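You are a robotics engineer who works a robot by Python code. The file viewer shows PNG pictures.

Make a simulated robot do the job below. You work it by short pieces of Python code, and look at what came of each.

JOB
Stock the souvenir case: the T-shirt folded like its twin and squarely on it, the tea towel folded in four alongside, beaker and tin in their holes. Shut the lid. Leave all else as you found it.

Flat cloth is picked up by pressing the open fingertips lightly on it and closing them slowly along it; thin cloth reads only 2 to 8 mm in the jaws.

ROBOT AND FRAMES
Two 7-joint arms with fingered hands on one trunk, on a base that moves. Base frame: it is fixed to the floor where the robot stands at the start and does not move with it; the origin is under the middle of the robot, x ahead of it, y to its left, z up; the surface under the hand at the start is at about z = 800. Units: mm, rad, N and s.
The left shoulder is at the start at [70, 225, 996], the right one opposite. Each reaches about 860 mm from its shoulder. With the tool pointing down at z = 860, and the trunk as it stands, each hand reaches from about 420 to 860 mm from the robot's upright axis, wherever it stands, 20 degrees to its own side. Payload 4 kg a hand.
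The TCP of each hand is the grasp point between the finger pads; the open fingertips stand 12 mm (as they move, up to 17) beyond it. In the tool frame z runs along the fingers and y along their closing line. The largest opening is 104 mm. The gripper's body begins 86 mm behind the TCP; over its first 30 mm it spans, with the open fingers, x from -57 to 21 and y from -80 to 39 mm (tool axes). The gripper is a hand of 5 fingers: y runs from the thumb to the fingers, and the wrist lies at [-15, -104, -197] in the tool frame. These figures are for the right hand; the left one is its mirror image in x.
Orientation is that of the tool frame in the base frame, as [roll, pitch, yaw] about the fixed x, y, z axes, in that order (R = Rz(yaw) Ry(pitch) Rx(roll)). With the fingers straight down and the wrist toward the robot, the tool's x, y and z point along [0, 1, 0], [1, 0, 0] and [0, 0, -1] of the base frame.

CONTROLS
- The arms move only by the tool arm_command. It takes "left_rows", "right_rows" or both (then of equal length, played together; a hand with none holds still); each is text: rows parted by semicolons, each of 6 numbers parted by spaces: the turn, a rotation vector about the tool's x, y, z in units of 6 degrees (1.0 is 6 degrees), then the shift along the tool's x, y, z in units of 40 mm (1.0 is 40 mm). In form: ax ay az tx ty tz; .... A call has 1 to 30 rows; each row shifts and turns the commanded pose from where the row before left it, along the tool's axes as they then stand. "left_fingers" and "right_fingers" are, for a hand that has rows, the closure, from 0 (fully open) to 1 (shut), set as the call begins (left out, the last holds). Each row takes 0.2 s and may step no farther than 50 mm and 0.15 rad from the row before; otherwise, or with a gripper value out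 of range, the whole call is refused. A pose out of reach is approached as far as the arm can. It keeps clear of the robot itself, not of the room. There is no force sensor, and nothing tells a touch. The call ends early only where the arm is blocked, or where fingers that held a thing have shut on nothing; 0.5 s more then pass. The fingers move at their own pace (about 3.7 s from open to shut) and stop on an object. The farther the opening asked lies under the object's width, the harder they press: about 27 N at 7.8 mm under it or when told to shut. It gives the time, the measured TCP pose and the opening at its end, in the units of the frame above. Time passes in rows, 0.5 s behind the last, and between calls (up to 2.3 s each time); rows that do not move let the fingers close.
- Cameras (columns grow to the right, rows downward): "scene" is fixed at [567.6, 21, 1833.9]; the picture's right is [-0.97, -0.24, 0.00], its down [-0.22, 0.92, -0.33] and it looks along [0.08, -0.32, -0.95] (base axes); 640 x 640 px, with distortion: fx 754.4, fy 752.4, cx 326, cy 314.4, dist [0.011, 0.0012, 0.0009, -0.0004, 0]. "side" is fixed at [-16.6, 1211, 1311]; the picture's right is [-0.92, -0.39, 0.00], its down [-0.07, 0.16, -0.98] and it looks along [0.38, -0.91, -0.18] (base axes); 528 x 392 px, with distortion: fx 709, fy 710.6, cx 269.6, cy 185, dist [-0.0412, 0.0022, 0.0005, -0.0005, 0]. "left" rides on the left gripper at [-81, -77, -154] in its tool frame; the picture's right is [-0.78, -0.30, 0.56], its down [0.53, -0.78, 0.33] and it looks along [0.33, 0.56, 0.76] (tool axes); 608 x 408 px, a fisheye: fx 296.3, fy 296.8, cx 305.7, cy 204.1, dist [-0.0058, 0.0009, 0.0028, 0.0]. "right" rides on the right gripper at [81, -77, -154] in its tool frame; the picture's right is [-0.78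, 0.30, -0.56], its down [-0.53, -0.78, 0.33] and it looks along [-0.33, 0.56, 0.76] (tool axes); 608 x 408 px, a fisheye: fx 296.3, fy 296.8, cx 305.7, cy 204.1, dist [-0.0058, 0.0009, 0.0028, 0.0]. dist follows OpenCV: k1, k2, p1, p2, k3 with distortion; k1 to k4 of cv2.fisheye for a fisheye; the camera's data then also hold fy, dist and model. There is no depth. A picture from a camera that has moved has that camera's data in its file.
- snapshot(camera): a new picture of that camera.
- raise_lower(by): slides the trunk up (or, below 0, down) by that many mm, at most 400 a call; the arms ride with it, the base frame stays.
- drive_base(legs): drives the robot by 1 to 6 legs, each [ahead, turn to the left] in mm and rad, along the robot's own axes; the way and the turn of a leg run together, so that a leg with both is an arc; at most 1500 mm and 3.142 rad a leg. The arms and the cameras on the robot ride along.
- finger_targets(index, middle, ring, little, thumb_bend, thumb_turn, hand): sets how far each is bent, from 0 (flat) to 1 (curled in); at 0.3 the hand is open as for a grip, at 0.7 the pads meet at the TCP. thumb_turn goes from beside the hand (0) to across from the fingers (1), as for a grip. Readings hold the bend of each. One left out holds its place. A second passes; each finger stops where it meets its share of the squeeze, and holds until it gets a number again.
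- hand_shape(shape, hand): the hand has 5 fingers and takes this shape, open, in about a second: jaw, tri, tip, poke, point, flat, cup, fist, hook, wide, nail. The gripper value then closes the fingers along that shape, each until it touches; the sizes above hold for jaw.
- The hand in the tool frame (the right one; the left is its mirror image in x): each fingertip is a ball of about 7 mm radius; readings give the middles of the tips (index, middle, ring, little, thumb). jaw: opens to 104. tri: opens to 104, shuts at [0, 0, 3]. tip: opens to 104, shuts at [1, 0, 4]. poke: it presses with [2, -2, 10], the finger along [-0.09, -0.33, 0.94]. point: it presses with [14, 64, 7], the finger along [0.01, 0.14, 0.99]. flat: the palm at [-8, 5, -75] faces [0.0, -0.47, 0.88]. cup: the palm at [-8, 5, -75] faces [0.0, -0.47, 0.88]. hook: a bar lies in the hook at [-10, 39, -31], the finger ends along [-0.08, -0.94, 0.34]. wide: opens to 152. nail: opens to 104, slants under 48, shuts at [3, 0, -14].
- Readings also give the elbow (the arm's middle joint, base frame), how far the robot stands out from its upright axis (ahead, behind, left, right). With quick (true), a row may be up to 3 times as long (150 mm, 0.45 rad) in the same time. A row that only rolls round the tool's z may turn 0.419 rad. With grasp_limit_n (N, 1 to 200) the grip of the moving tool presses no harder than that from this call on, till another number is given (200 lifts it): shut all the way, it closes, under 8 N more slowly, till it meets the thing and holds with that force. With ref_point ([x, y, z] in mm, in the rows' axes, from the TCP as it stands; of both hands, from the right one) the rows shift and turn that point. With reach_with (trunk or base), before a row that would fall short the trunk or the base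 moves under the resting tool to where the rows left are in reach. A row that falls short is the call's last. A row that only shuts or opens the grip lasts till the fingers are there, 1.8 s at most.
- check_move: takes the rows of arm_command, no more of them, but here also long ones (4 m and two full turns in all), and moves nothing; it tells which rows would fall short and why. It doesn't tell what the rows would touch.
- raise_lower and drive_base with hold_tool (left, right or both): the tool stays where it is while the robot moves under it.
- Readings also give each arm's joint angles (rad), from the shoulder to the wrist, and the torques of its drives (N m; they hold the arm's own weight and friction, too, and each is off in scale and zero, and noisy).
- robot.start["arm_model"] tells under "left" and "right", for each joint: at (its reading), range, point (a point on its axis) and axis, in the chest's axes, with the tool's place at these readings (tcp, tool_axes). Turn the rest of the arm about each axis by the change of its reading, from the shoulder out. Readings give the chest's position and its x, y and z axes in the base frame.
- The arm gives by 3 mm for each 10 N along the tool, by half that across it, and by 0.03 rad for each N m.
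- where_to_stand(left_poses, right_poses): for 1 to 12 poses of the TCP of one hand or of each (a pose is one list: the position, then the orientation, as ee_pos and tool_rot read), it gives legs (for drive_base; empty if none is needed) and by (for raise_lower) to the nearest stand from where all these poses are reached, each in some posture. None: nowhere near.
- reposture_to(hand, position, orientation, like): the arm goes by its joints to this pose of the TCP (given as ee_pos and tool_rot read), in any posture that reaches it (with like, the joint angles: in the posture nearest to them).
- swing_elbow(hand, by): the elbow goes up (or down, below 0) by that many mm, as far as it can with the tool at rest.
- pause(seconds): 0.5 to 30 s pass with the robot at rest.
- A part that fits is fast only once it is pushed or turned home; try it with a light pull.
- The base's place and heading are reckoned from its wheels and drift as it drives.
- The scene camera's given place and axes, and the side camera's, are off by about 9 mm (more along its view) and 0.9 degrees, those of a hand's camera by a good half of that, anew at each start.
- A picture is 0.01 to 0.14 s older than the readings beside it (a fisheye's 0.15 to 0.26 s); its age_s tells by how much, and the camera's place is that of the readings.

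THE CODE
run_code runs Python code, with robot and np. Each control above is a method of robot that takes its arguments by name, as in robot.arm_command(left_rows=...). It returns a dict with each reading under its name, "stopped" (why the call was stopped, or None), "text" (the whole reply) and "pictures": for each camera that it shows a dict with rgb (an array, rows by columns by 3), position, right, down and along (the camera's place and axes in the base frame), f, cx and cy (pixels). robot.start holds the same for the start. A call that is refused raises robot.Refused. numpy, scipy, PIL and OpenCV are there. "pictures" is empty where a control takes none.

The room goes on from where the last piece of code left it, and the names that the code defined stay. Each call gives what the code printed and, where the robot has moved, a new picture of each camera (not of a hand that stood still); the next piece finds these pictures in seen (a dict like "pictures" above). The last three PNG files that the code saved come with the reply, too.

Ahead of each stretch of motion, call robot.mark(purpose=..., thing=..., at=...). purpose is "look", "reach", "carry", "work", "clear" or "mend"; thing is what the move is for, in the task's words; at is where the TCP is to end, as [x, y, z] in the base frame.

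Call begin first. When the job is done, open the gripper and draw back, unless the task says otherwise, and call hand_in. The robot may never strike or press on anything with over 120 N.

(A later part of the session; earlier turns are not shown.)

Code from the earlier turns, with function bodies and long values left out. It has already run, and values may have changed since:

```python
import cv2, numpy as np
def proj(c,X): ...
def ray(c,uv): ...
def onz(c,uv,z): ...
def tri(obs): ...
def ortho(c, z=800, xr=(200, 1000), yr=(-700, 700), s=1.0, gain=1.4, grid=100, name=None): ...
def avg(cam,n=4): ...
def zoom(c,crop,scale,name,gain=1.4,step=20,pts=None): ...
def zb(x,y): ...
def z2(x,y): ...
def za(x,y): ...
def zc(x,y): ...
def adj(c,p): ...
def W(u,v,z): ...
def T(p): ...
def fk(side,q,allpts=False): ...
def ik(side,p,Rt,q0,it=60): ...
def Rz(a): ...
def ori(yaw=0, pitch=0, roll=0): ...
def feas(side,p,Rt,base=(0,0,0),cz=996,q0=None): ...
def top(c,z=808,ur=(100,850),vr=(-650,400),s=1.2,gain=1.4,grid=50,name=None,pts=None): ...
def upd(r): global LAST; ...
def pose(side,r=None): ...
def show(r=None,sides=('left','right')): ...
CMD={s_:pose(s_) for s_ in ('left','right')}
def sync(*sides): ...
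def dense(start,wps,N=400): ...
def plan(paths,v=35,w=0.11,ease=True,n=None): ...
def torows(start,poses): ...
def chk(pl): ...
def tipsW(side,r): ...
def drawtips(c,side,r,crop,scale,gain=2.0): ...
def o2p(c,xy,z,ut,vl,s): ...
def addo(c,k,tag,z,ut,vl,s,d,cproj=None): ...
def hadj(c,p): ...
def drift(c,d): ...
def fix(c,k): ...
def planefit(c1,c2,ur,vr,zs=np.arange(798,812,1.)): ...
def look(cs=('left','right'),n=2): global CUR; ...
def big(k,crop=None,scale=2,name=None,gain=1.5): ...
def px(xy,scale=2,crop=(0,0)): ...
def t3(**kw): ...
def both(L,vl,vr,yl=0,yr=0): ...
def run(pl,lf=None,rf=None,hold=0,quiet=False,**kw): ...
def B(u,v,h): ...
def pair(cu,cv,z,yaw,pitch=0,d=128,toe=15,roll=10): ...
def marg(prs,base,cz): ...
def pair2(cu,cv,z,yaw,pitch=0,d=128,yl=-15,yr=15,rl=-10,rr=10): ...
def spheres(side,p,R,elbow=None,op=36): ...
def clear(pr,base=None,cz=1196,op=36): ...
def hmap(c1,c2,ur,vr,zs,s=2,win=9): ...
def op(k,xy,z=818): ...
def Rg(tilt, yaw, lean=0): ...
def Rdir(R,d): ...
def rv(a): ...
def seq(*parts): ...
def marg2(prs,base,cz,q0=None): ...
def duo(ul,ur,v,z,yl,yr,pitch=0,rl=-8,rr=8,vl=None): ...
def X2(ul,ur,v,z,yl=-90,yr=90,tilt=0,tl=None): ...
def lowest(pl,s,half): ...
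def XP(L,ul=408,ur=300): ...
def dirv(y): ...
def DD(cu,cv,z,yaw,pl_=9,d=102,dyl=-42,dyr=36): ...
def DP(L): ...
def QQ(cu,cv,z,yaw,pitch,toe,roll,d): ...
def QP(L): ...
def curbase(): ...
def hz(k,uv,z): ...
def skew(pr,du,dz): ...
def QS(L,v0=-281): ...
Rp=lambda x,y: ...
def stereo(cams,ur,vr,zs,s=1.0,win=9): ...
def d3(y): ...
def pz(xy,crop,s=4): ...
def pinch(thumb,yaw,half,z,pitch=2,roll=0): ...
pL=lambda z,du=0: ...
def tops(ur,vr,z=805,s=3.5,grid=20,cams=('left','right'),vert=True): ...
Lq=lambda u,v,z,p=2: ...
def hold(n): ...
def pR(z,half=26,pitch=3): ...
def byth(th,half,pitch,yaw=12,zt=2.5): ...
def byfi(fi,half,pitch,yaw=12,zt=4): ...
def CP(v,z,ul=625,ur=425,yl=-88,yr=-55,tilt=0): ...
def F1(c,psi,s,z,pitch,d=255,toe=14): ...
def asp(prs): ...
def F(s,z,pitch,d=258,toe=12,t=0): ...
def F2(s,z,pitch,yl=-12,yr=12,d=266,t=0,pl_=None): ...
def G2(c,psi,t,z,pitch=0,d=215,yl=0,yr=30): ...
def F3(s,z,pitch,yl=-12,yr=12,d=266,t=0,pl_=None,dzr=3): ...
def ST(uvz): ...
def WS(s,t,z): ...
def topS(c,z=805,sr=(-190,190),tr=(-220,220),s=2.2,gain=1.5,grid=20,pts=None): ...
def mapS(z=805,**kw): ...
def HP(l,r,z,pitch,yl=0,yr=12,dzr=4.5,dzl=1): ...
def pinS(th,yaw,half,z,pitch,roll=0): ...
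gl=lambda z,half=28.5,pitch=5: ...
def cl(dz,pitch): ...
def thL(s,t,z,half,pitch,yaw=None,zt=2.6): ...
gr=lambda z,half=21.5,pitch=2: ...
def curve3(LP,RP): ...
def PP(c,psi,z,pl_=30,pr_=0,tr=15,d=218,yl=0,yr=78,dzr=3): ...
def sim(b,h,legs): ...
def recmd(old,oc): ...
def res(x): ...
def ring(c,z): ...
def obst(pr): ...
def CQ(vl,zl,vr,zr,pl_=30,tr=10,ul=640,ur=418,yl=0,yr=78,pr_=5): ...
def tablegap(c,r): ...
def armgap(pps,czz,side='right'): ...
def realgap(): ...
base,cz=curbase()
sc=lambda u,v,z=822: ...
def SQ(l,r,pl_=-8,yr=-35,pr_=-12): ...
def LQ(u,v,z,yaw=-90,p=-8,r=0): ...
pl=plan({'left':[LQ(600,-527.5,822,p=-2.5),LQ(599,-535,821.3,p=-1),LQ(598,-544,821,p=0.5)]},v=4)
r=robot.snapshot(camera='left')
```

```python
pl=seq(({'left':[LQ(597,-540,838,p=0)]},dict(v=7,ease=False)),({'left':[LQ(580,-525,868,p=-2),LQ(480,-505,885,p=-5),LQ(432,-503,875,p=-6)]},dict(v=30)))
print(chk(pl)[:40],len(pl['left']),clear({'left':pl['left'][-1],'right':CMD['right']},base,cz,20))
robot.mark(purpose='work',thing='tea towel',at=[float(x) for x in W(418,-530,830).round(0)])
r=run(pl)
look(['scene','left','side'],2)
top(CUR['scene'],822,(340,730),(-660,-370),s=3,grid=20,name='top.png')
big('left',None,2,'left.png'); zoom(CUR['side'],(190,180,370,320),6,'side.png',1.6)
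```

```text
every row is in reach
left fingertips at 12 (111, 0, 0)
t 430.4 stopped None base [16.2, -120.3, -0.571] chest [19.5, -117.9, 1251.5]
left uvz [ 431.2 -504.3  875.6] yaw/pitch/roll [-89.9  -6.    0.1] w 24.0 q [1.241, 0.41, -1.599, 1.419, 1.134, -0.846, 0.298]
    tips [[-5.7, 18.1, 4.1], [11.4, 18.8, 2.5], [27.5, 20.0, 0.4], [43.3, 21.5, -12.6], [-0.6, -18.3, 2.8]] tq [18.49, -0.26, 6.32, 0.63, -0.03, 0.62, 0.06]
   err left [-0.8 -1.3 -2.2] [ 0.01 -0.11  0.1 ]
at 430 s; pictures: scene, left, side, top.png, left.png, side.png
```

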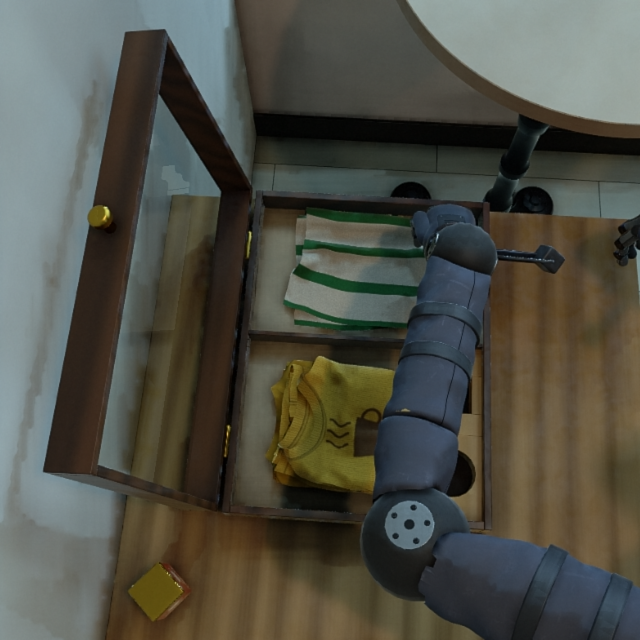

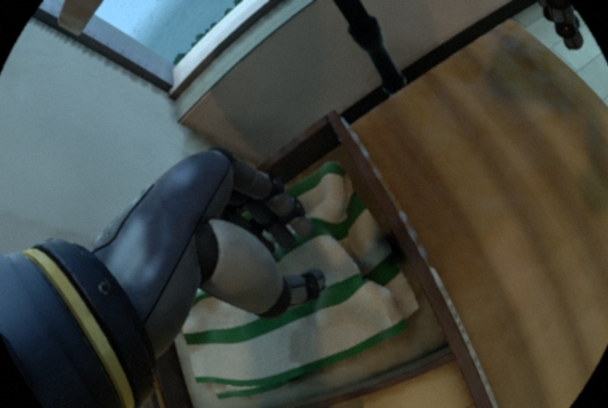

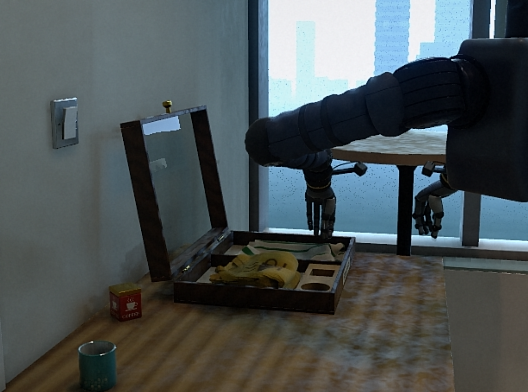

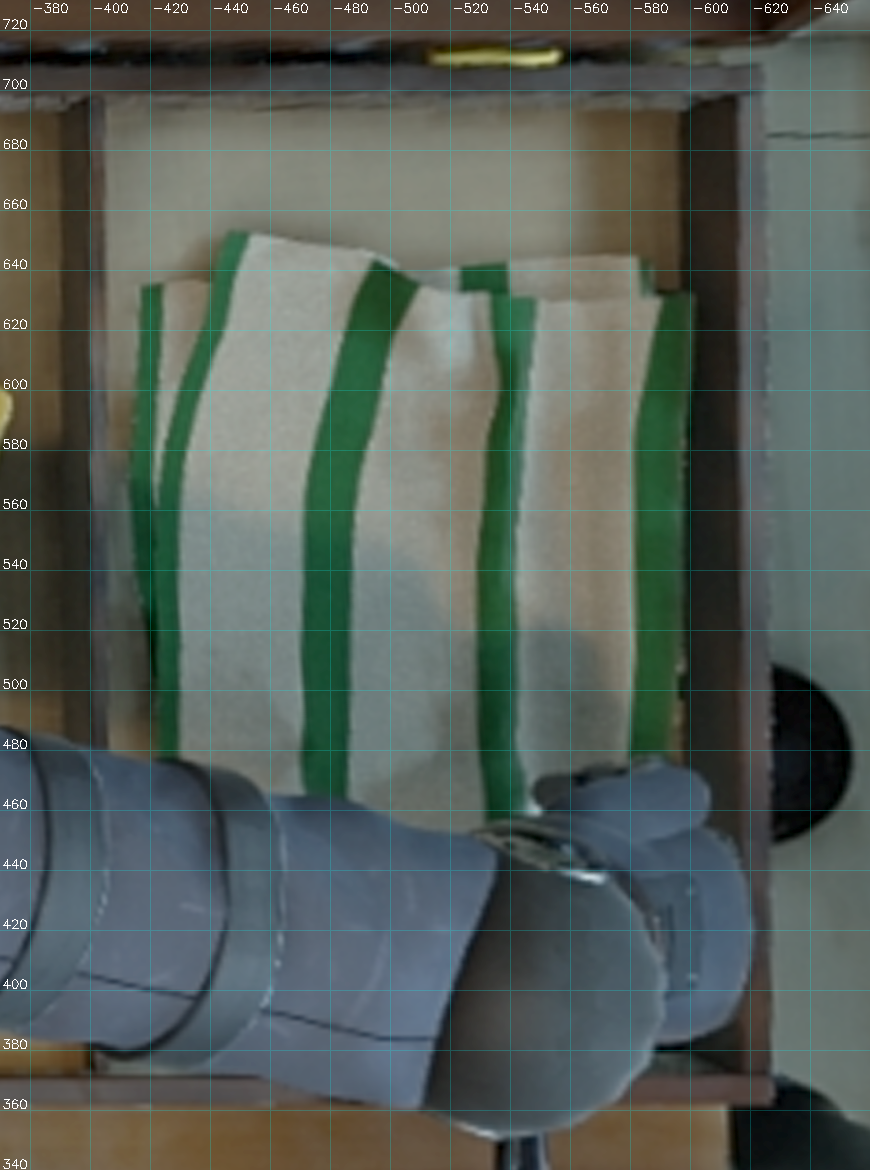

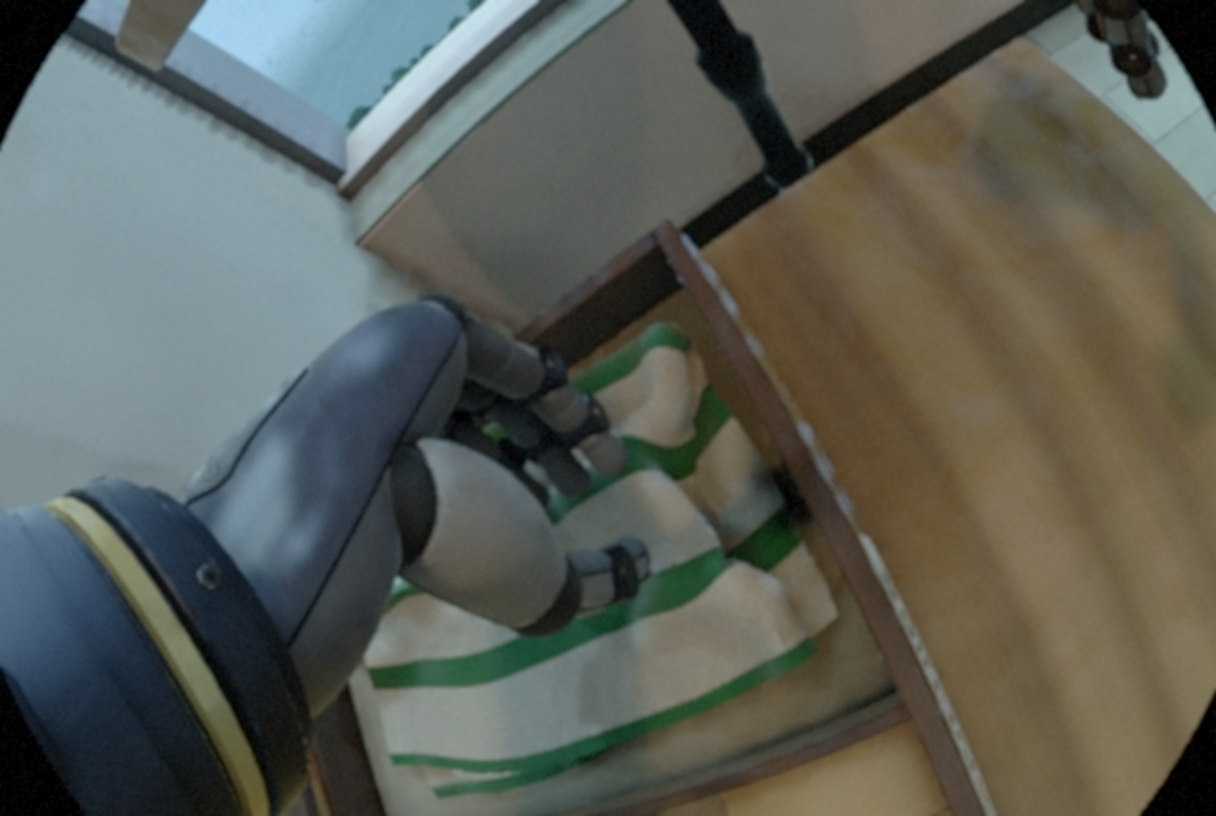

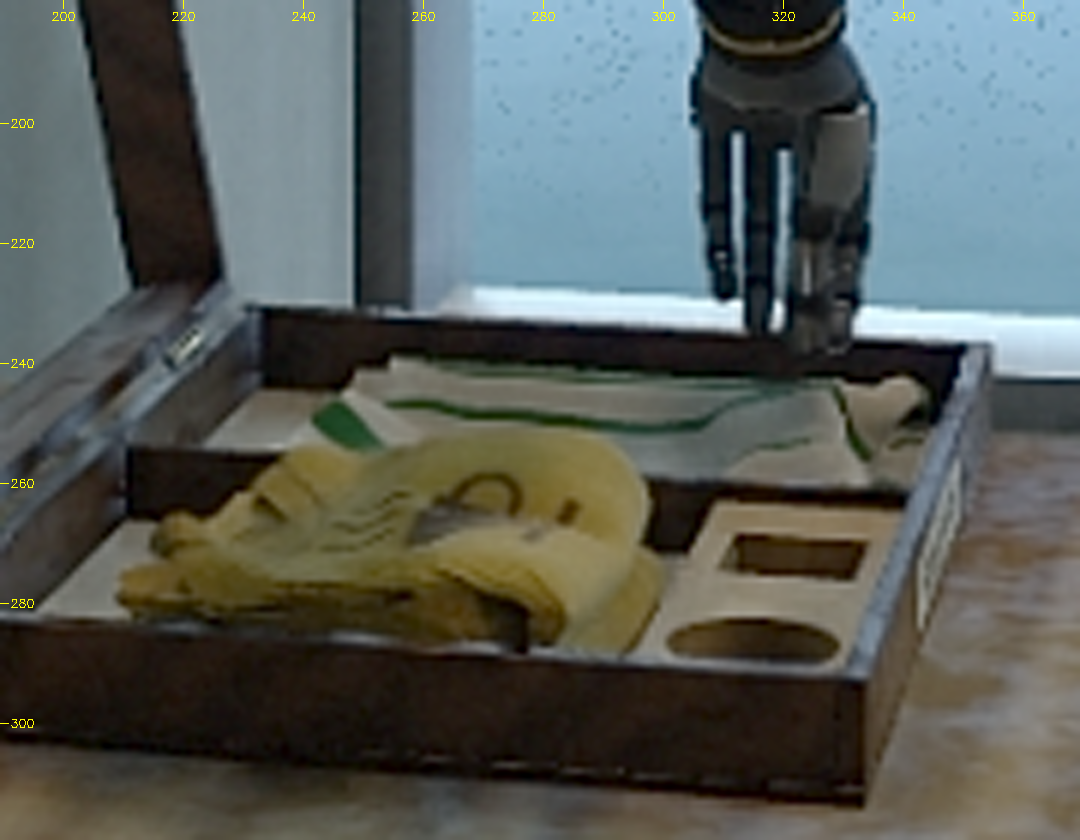

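```python
pl=plan({'left':[LQ(431,-506,858,p=-6),LQ(425,-517,843,p=-6),LQ(418,-528,830,p=-6)]},v=9)
print(chk(pl)[:40],len(pl['left']))
r=run(pl,hold=1)
look(['scene','left','side'],2)
big('left',None,2,'left.png'); zoom(CUR['side'],(190,180,370,320),6,'side.png',1.6)
```

```text
every row is in reach
left fingertips at 9
t 432.5 stopped None base [16.2, -120.3, -0.569] chest [19.5, -117.7, 1251.7]
left uvz [ 417.5 -528.8  831.1] yaw/pitch/roll [-89.9  -6.    0.1] w 24.0 q [1.182, 0.293, -1.635, 1.251, 1.115, -0.766, 0.278]
    tips [[-5.7, 18.1, 4.1], [11.5, 18.4, 3.0], [27.5, 20.0, 0.4], [43.3, 21.5, -12.6], [-0.6, -18.3, 2.8]] tq [16.64, -1.39, 4.9, 1.6, -0.05, 0.72, 0.12]
   err left [-0.5 -0.8 -1.7] [ 0.01 -0.11  0.1 ]
at 433 s; pictures: scene, left, side, left.png, side.png
```

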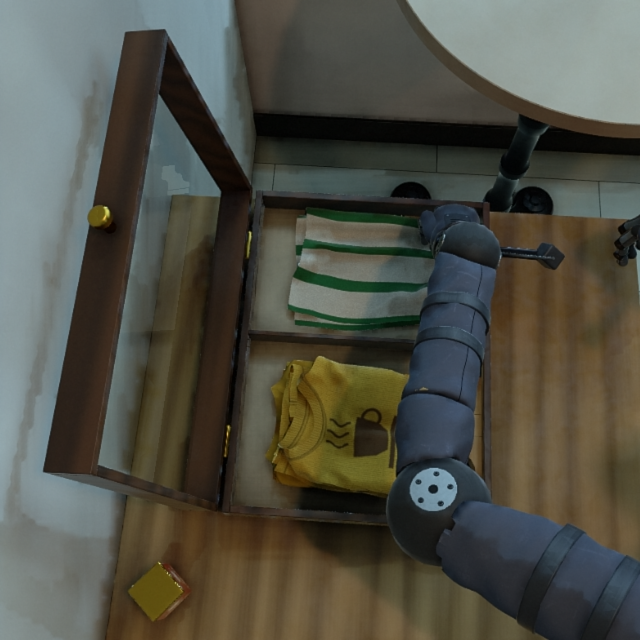

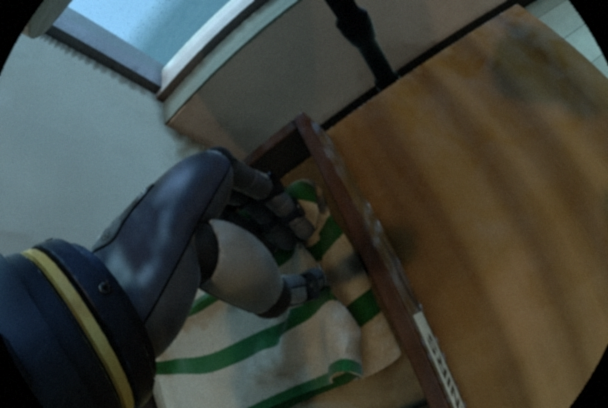

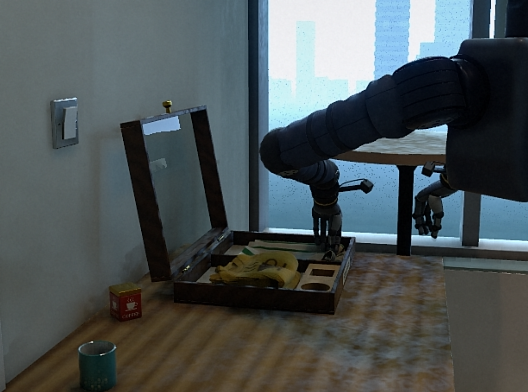

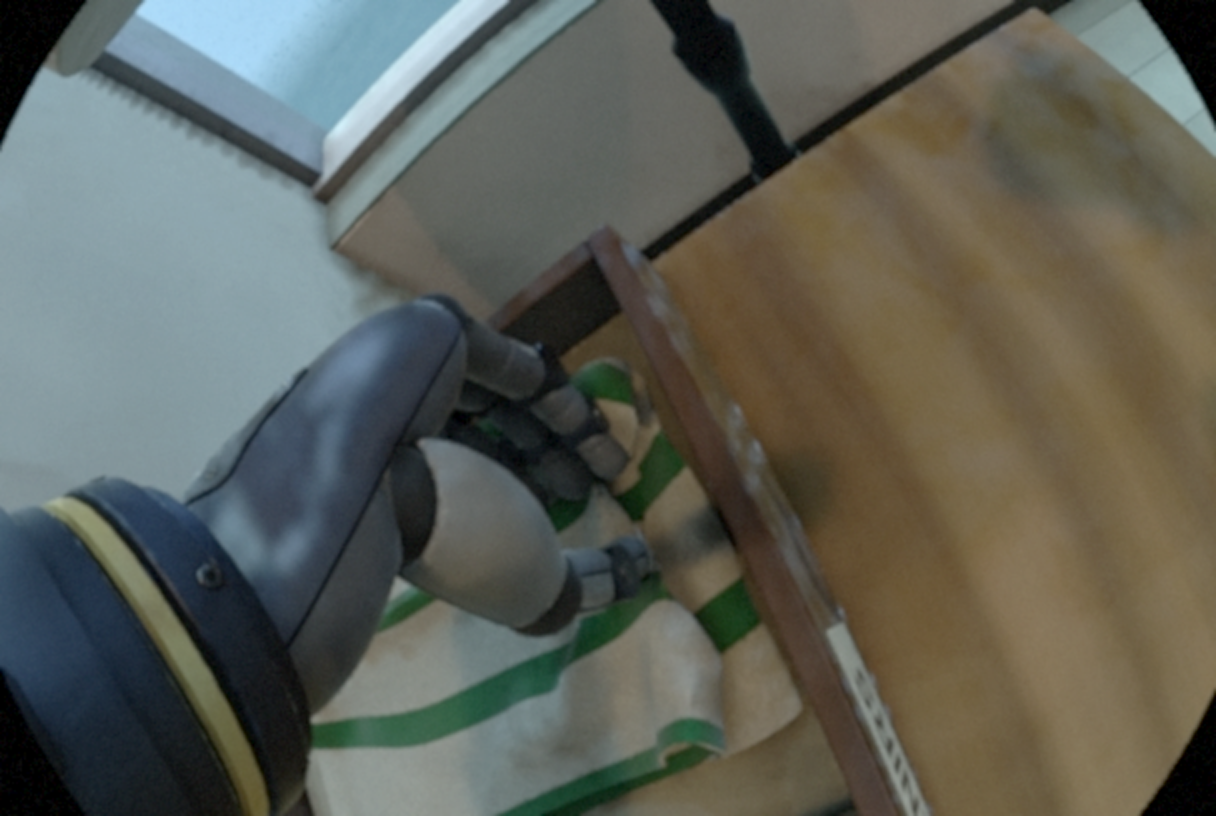

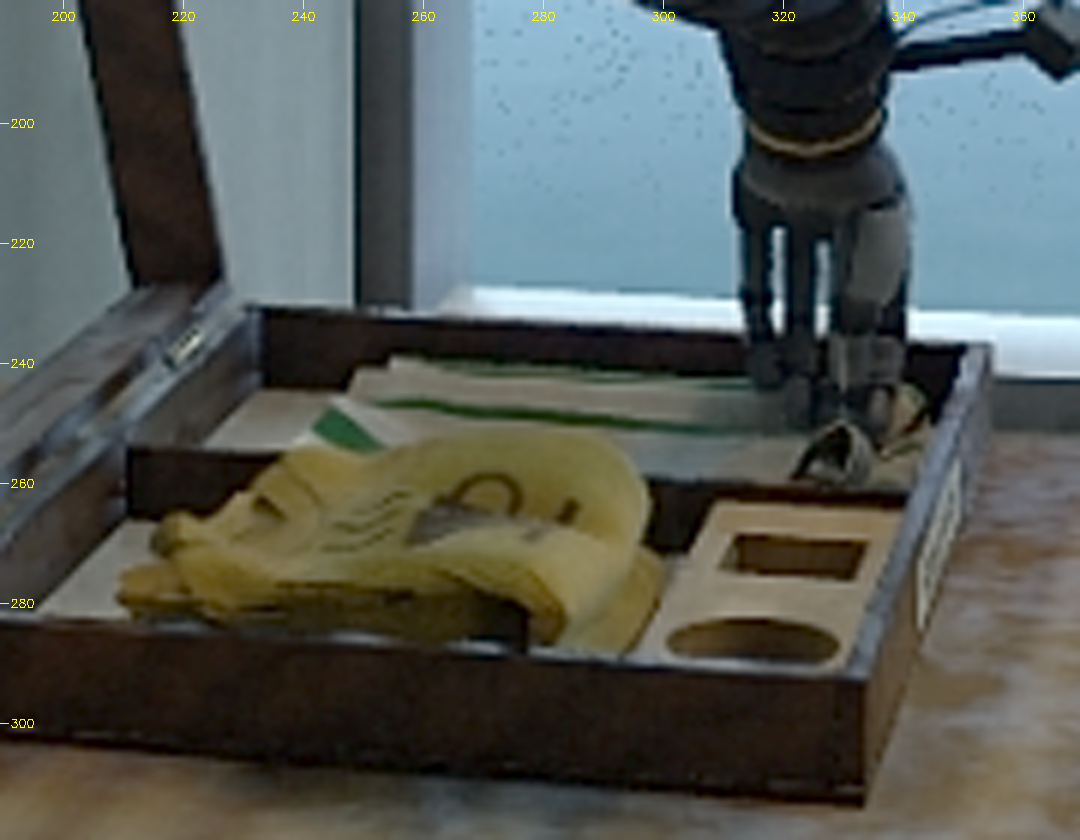

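```python
pl=seq(({'left':[LQ(417,-527,850,p=-6)]},dict(v=10,ease=False)),({'left':[LQ(420,-505,890,p=-5),LQ(450,-440,925,yaw=-80,p=-2)]},dict(v=25)))
print(chk(pl)[:40],len(pl['left']))
robot.mark(purpose='clear',thing='tea towel',at=[float(x) for x in W(450,-440,925).round(0)])
r=run(pl)
look(['scene','left','side','right'],2)
big('left',None,2,'left.png'); zoom(CUR['side'],(190,180,370,320),6,'side.png',1.6); zoom(CUR['right'],(60,0,320,120),4,'right.png',1.6)
```

```text
every row is in reach
left fingertips at 10
t 435.2 stopped None base [16.2, -120.3, -0.571] chest [19.6, -117.8, 1251.3]
left uvz [ 449.3 -441.6  925.5] yaw/pitch/roll [-80.1  -2.   -0.1] w 23.0 q [1.271, 0.663, -1.564, 1.768, 0.967, -0.915, 0.611]
    tips [[-6.0, 19.5, 3.8], [10.0, 19.4, 3.5], [27.5, 20.0, 0.4], [43.3, 21.5, -12.6], [-0.6, -18.3, 2.8]] tq [16.3, 0.27, 6.43, 1.25, -0.26, 0.51, 0.05]
   err left [-0.7 -1.6 -2.3] [-0.06  0.1  -0.1 ]
at 435 s; pictures: scene, left, side, left.png, side.png, right.png
```

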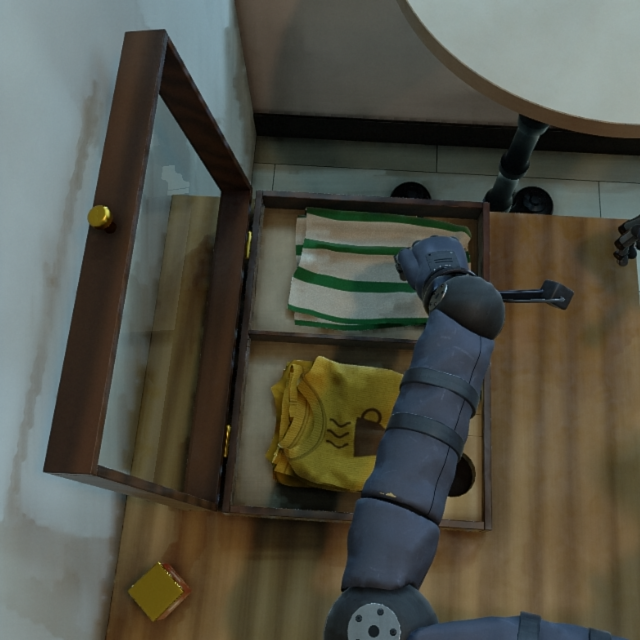

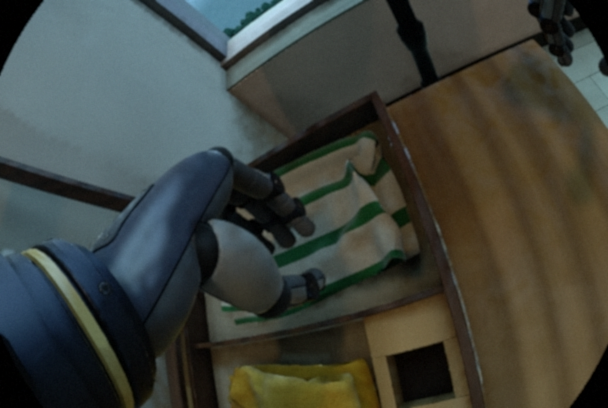

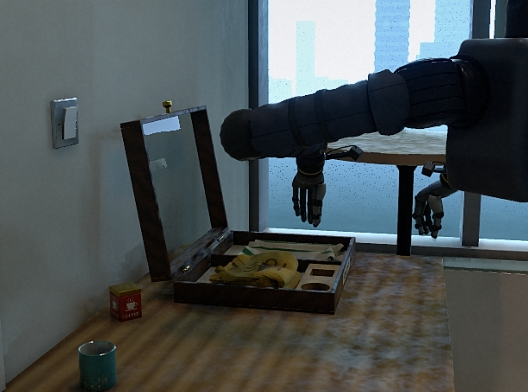

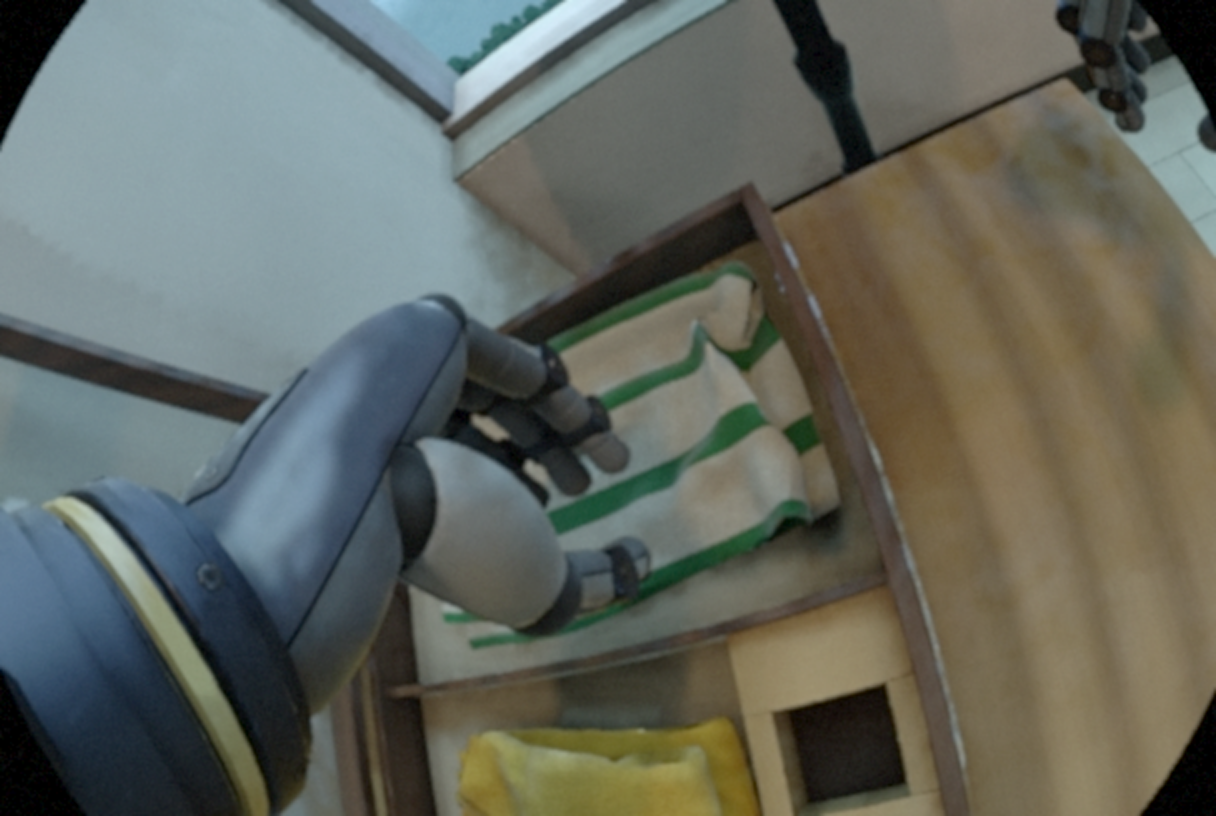

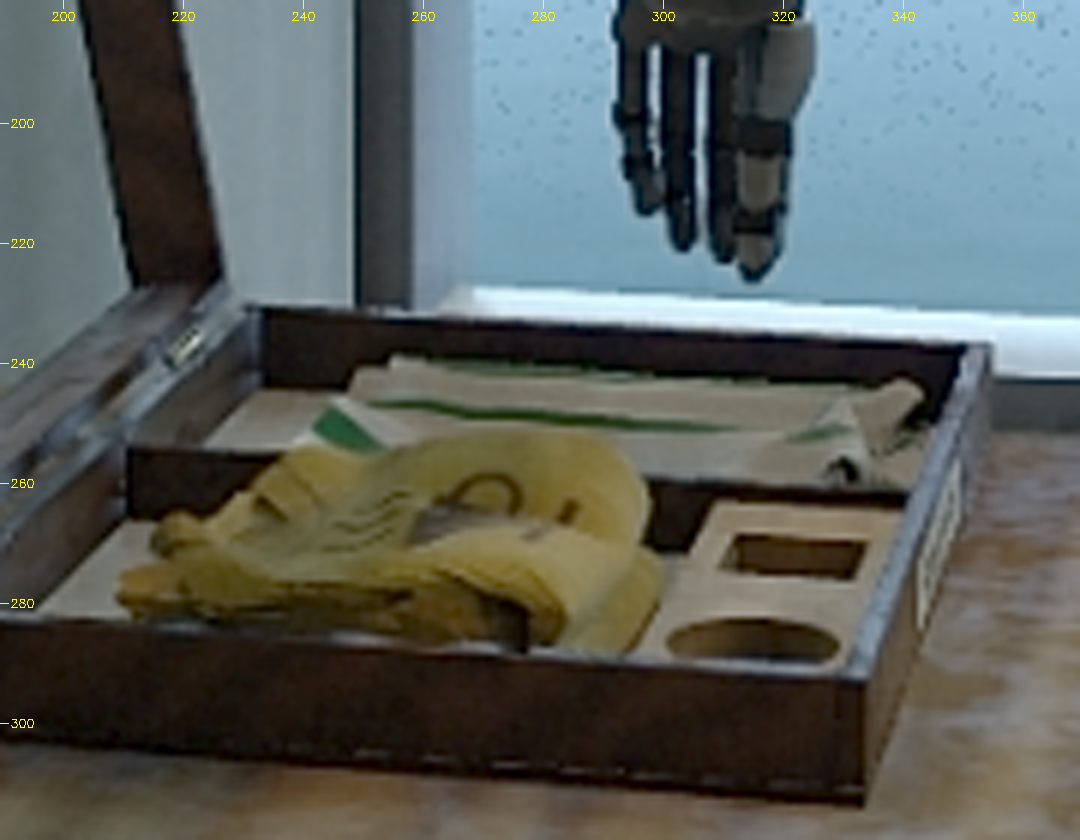

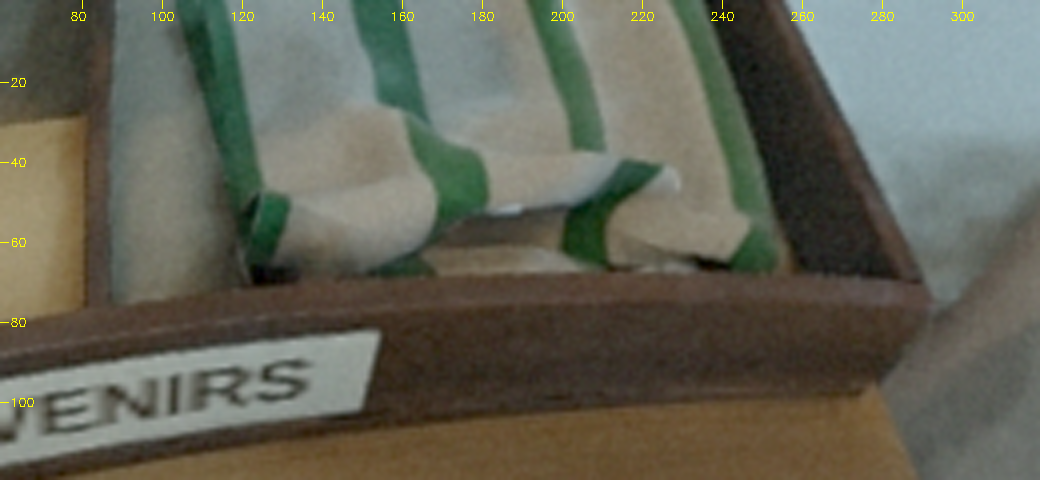

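```python
c=CUR['side']
for uv in [(443,259),(446,268),(452,391),(527,258),(527,270)]:
    print(uv,[T(onz(c,uv,z)).round(0) for z in (1200,1100,1000,900,800)])
zoom(c,(380,200,528,392),5,'side.png',1.6)
zoom(c,(60,270,170,392),8,'side2.png',1.8,step=10)
print(T(c['position']))
q=LAST['left_joint angles']
for a in [(480,-250,945,-55),(545,-20,955,-15),(660,215,925,10),(692,238,850,12),(769,-58,850,-45),(415,-226,860,-75),(415,-330,860,-90)]:
    p,R=LQ(*a[:3],yaw=a[3],p=0); q,e,m,pts=feas('left',p,R,base,cz,q); el=Rz(base[2])@pts[3]+np.array([base[0],base[1],cz])
    print(a,round(e,1),round(m,2),T(el).round(0),np.round(q,2))
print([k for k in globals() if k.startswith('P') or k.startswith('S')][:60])
```

```text
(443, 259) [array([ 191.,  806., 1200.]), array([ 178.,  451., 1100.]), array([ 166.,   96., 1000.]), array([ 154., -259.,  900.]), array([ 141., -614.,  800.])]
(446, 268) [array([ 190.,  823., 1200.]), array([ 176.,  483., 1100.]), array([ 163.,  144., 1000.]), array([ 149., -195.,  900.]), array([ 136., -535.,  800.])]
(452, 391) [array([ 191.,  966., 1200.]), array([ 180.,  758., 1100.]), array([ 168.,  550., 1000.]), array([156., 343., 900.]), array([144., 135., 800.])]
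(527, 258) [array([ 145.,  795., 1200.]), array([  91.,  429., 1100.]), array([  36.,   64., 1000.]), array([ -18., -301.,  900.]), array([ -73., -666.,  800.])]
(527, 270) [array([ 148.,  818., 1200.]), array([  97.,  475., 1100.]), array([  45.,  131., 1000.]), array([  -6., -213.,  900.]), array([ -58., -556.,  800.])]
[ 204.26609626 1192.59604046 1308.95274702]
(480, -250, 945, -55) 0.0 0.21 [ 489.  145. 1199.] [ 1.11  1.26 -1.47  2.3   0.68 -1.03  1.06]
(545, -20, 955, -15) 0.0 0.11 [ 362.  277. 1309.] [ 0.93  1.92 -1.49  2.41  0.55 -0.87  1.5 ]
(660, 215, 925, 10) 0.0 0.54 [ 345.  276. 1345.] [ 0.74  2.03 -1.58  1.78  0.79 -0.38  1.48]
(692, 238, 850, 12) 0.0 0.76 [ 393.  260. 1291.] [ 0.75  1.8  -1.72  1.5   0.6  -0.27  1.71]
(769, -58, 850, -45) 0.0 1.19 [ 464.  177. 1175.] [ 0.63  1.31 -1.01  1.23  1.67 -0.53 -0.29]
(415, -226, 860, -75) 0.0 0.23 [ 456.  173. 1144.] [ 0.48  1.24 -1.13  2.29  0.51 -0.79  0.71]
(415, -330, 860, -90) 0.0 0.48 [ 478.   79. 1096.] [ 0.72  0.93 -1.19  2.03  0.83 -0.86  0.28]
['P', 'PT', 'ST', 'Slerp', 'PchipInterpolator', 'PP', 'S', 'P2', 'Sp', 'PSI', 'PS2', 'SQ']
at 435 s; pictures: side.png, side2.png
```

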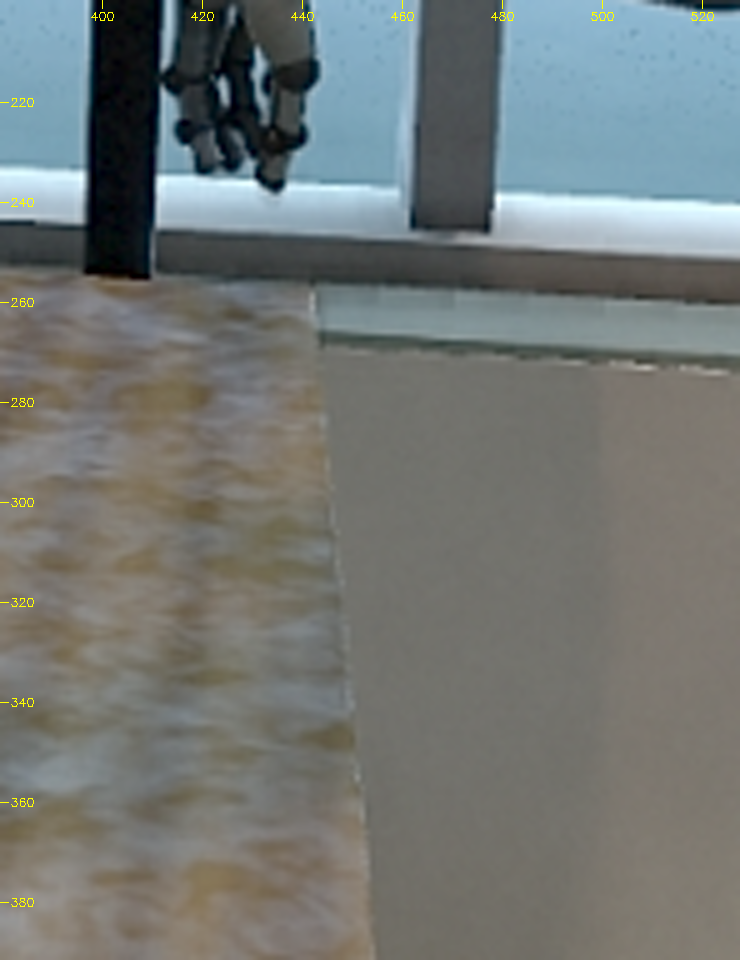

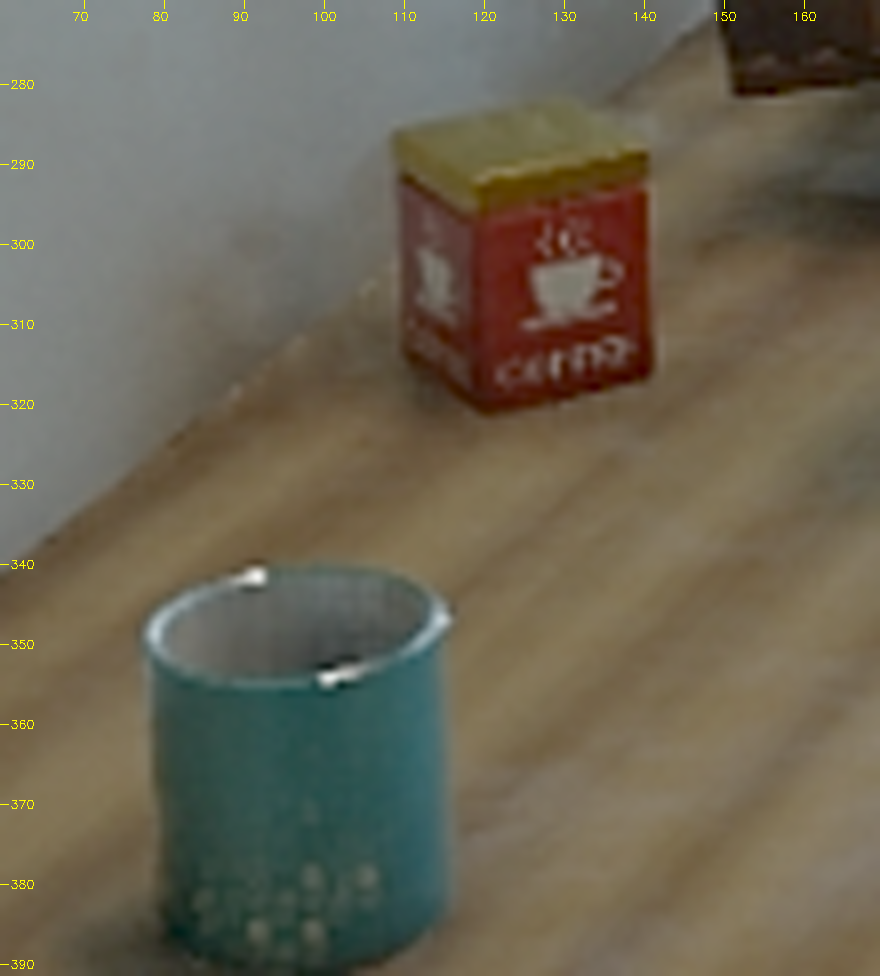

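```python
robot.mark(purpose='reach',thing='beaker',at=[float(x) for x in W(692,238,850).round(0)])
r=upd(robot.hand_shape(shape='tri',hand='left')); print(r['left_fingertips'],r['left_width'])
pl=plan({'left':[LQ(510,-260,935,yaw=-55,p=0),LQ(600,-40,935,yaw=-20,p=0)]},v=42)
print(chk(pl)[:40],len(pl['left']))
r=run(pl,lf=0.15)
look(['scene','left','side'],3)
big('left',None,2,'left.png'); top(CUR['scene'],822,(340,730),(-660,-130),s=2,grid=20,name='top.png')
```

```text
[[-9.4, 57.4, 3.1], [8.8, 58.7, 3.8], [25.0, -6.8, -53.4], [37.7, -9.0, -56.5], [-0.6, -58.8, 2.1]] 102.2
every row is in reach
left fingertips at 13
t 439.2 stopped None base [16.2, -120.3, -0.571] chest [19.5, -117.6, 1251.5]
left uvz [599.8 -41.  935.9] yaw/pitch/roll [-19.8  -0.4   0. ] w 89.8 q [1.08, 1.768, -1.58, 2.197, 0.654, -0.812, 1.297]
    tips [[-8.2, 51.1, 4.3], [8.3, 51.6, 3.3], [25.8, -7.0, -55.4], [35.0, -8.4, -62.3], [-0.3, -51.6, 3.2]] tq [3.99, 5.53, 5.22, 0.02, -0.49, 0.08, 0.12]
   err left [-0.2 -1.  -1.9] [0.06 0.37 0.23]
at 439 s; pictures: scene, left, side, left.png, top.png
```

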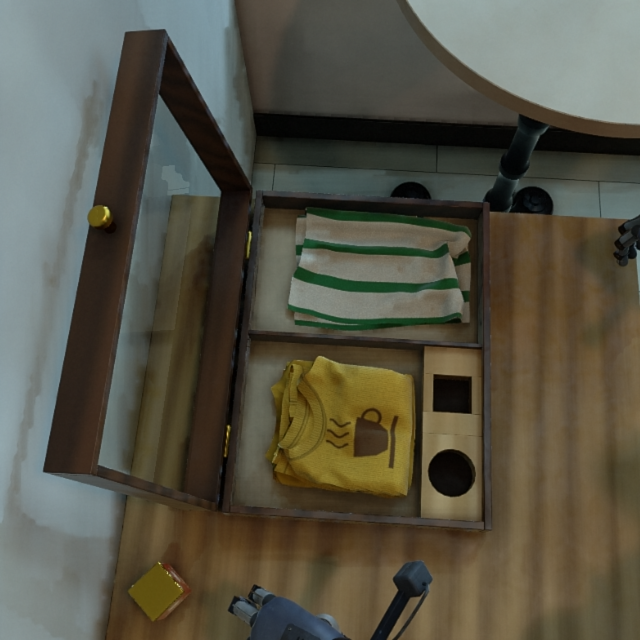

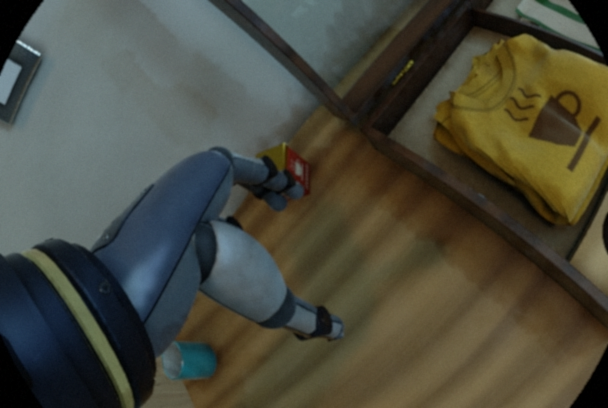

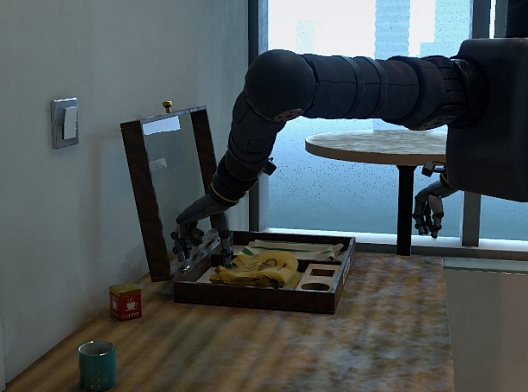

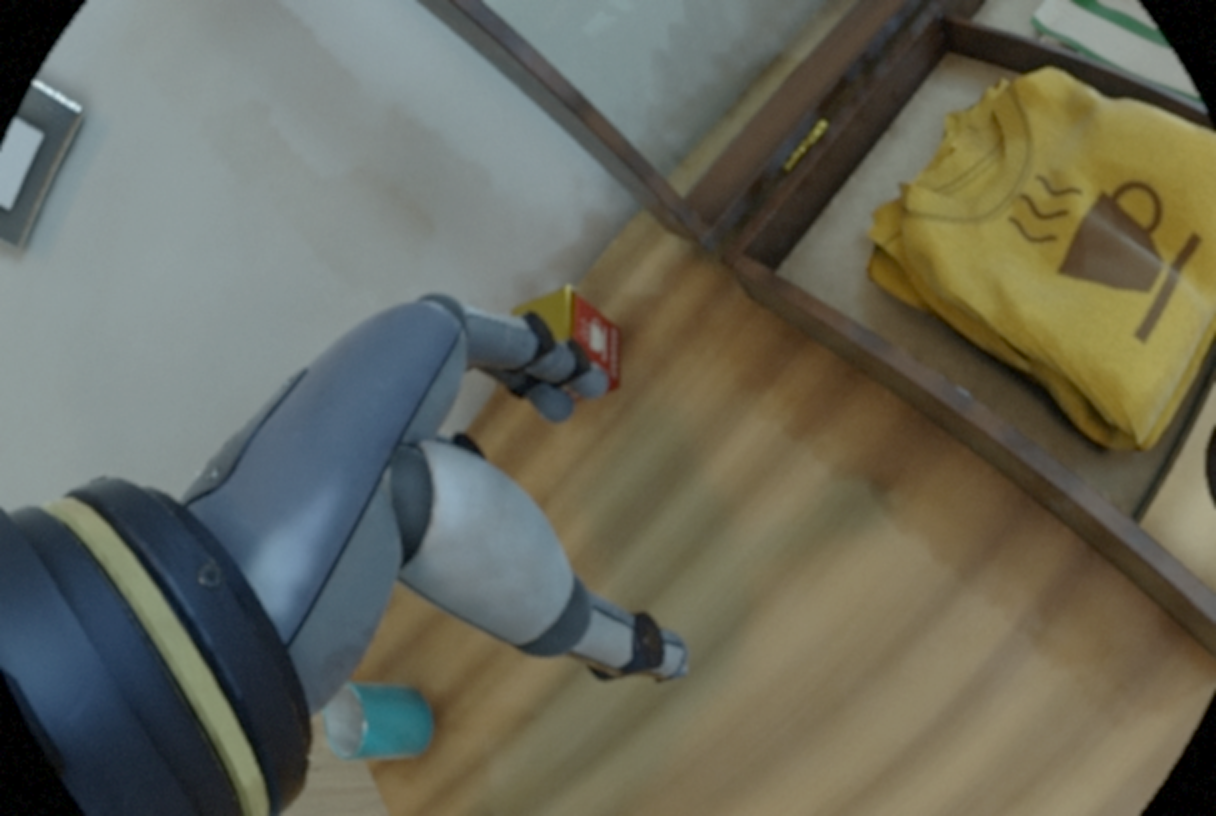

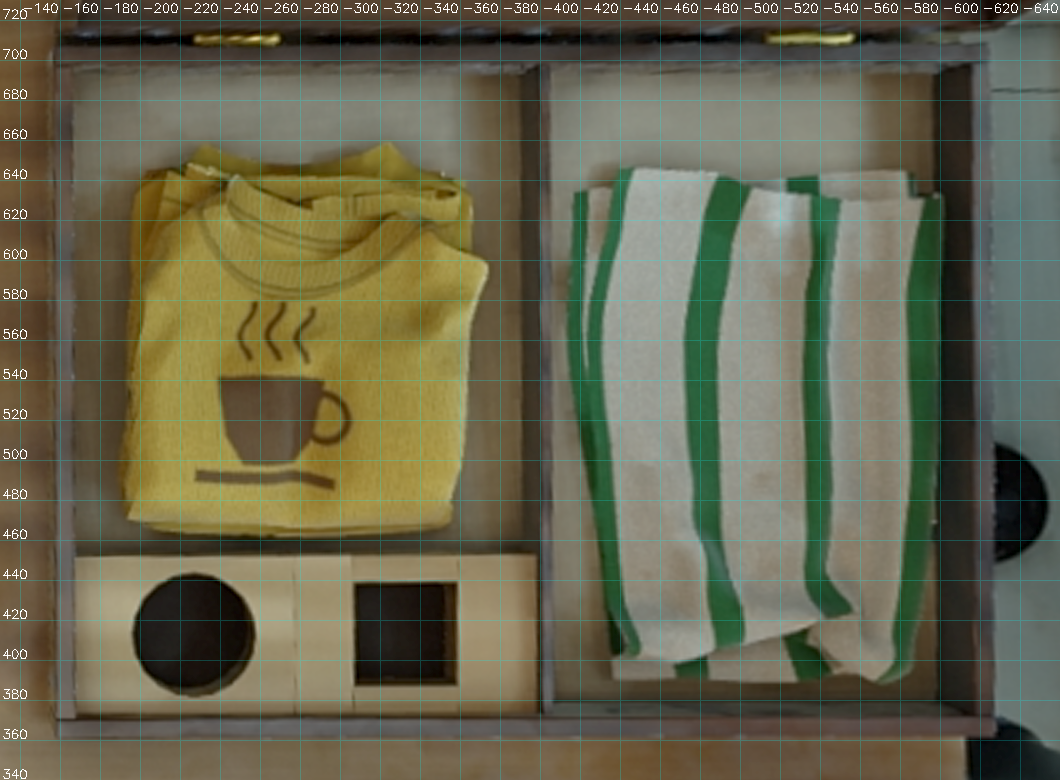

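```python
V1=dict(CUR)
zoom(CUR['left'],(150,325,230,395),10,'left.png',1.5,step=10)
zoom(CUR['left'],(245,130,325,215),10,'left2.png',1.5,step=10)
print('rim',t3(left=(172,361),side=(96.5,347.8)))
print('base',T(onz(CUR['left'],(206,360),801.5)),T(onz(CUR['side'],(97.5,383.5),801.5)))
```

```text
rim (array([688., 234., 864.]), [0.7, 0.7])
base [689.39398335 234.25262714 801.5       ] [693.9595936  227.55332579 801.5       ]
at 439 s; pictures: left.png, left2.png
```

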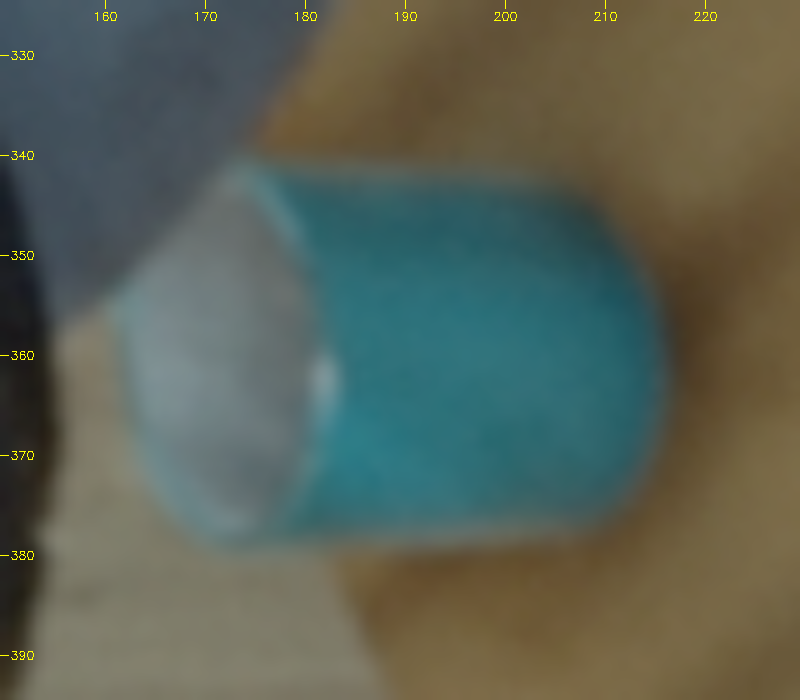

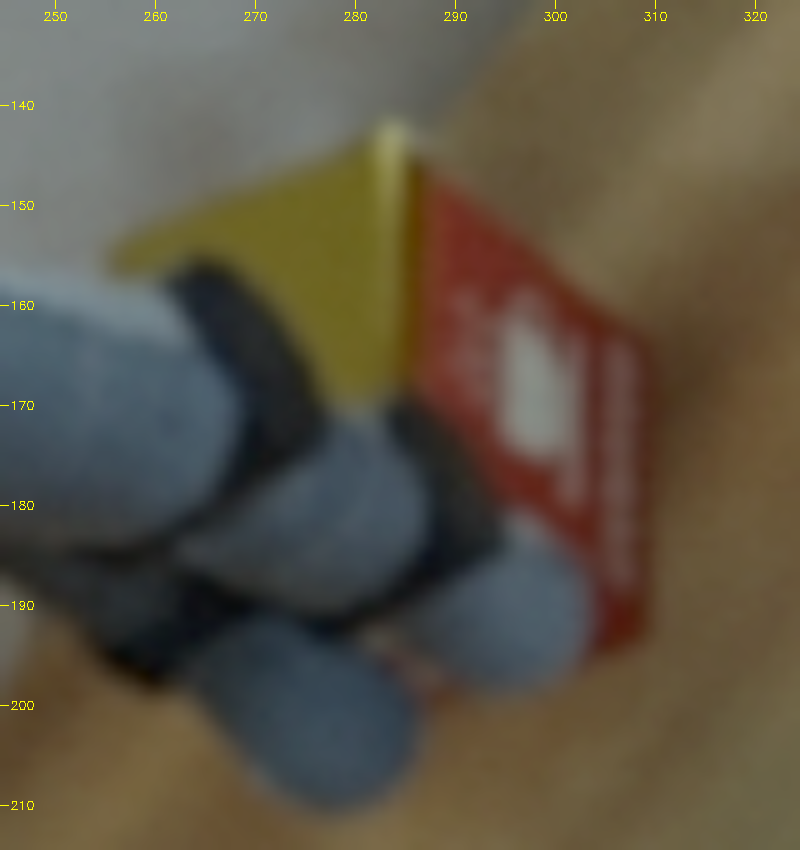

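```python
pl=plan({'left':[LQ(660,150,928,yaw=0,p=0),LQ(688,232,900,yaw=8,p=0)]},v=40)
print(chk(pl)[:40],len(pl['left']))
r=run(pl)
look(['scene','left','side'],3)
def circ(u,v,z,rad,n=36): return np.array([W(u+rad*np.cos(a),v+rad*np.sin(a),z) for a in np.linspace(0,2*np.pi,n,endpoint=False)])
pts=np.r_[proj(CUR['left'],circ(689,234,864,28)),proj(CUR['left'],circ(689,234,801.5,28))]
zoom(CUR['left'],(240,160,420,340),5,'left.png',1.5,pts=pts)
zoom(CUR['side'],(20,240,190,392),6,'side.png',1.8,step=10)
```

```text
every row is in reach
left fingertips at 10
t 441.7 stopped None base [16.2, -120.3, -0.571] chest [19.8, -117.7, 1251.9]
left uvz [687.6 230.4 900.7] yaw/pitch/roll [ 8.1 -0.1  0.2] w 89.8 q [0.969, 1.936, -1.754, 1.618, 0.922, -0.358, 1.229]
    tips [[-8.2, 51.1, 4.3], [8.3, 51.6, 3.3], [25.8, -7.0, -55.4], [35.0, -8.4, -62.3], [-0.3, -51.6, 3.2]] tq [0.81, 10.58, 4.41, -1.89, -0.27, 0.14, 0.09]
   err left [-0.4 -1.6 -2.1] [0.19 0.16 0.08]
at 442 s; pictures: scene, left, side, left.png, side.png
```

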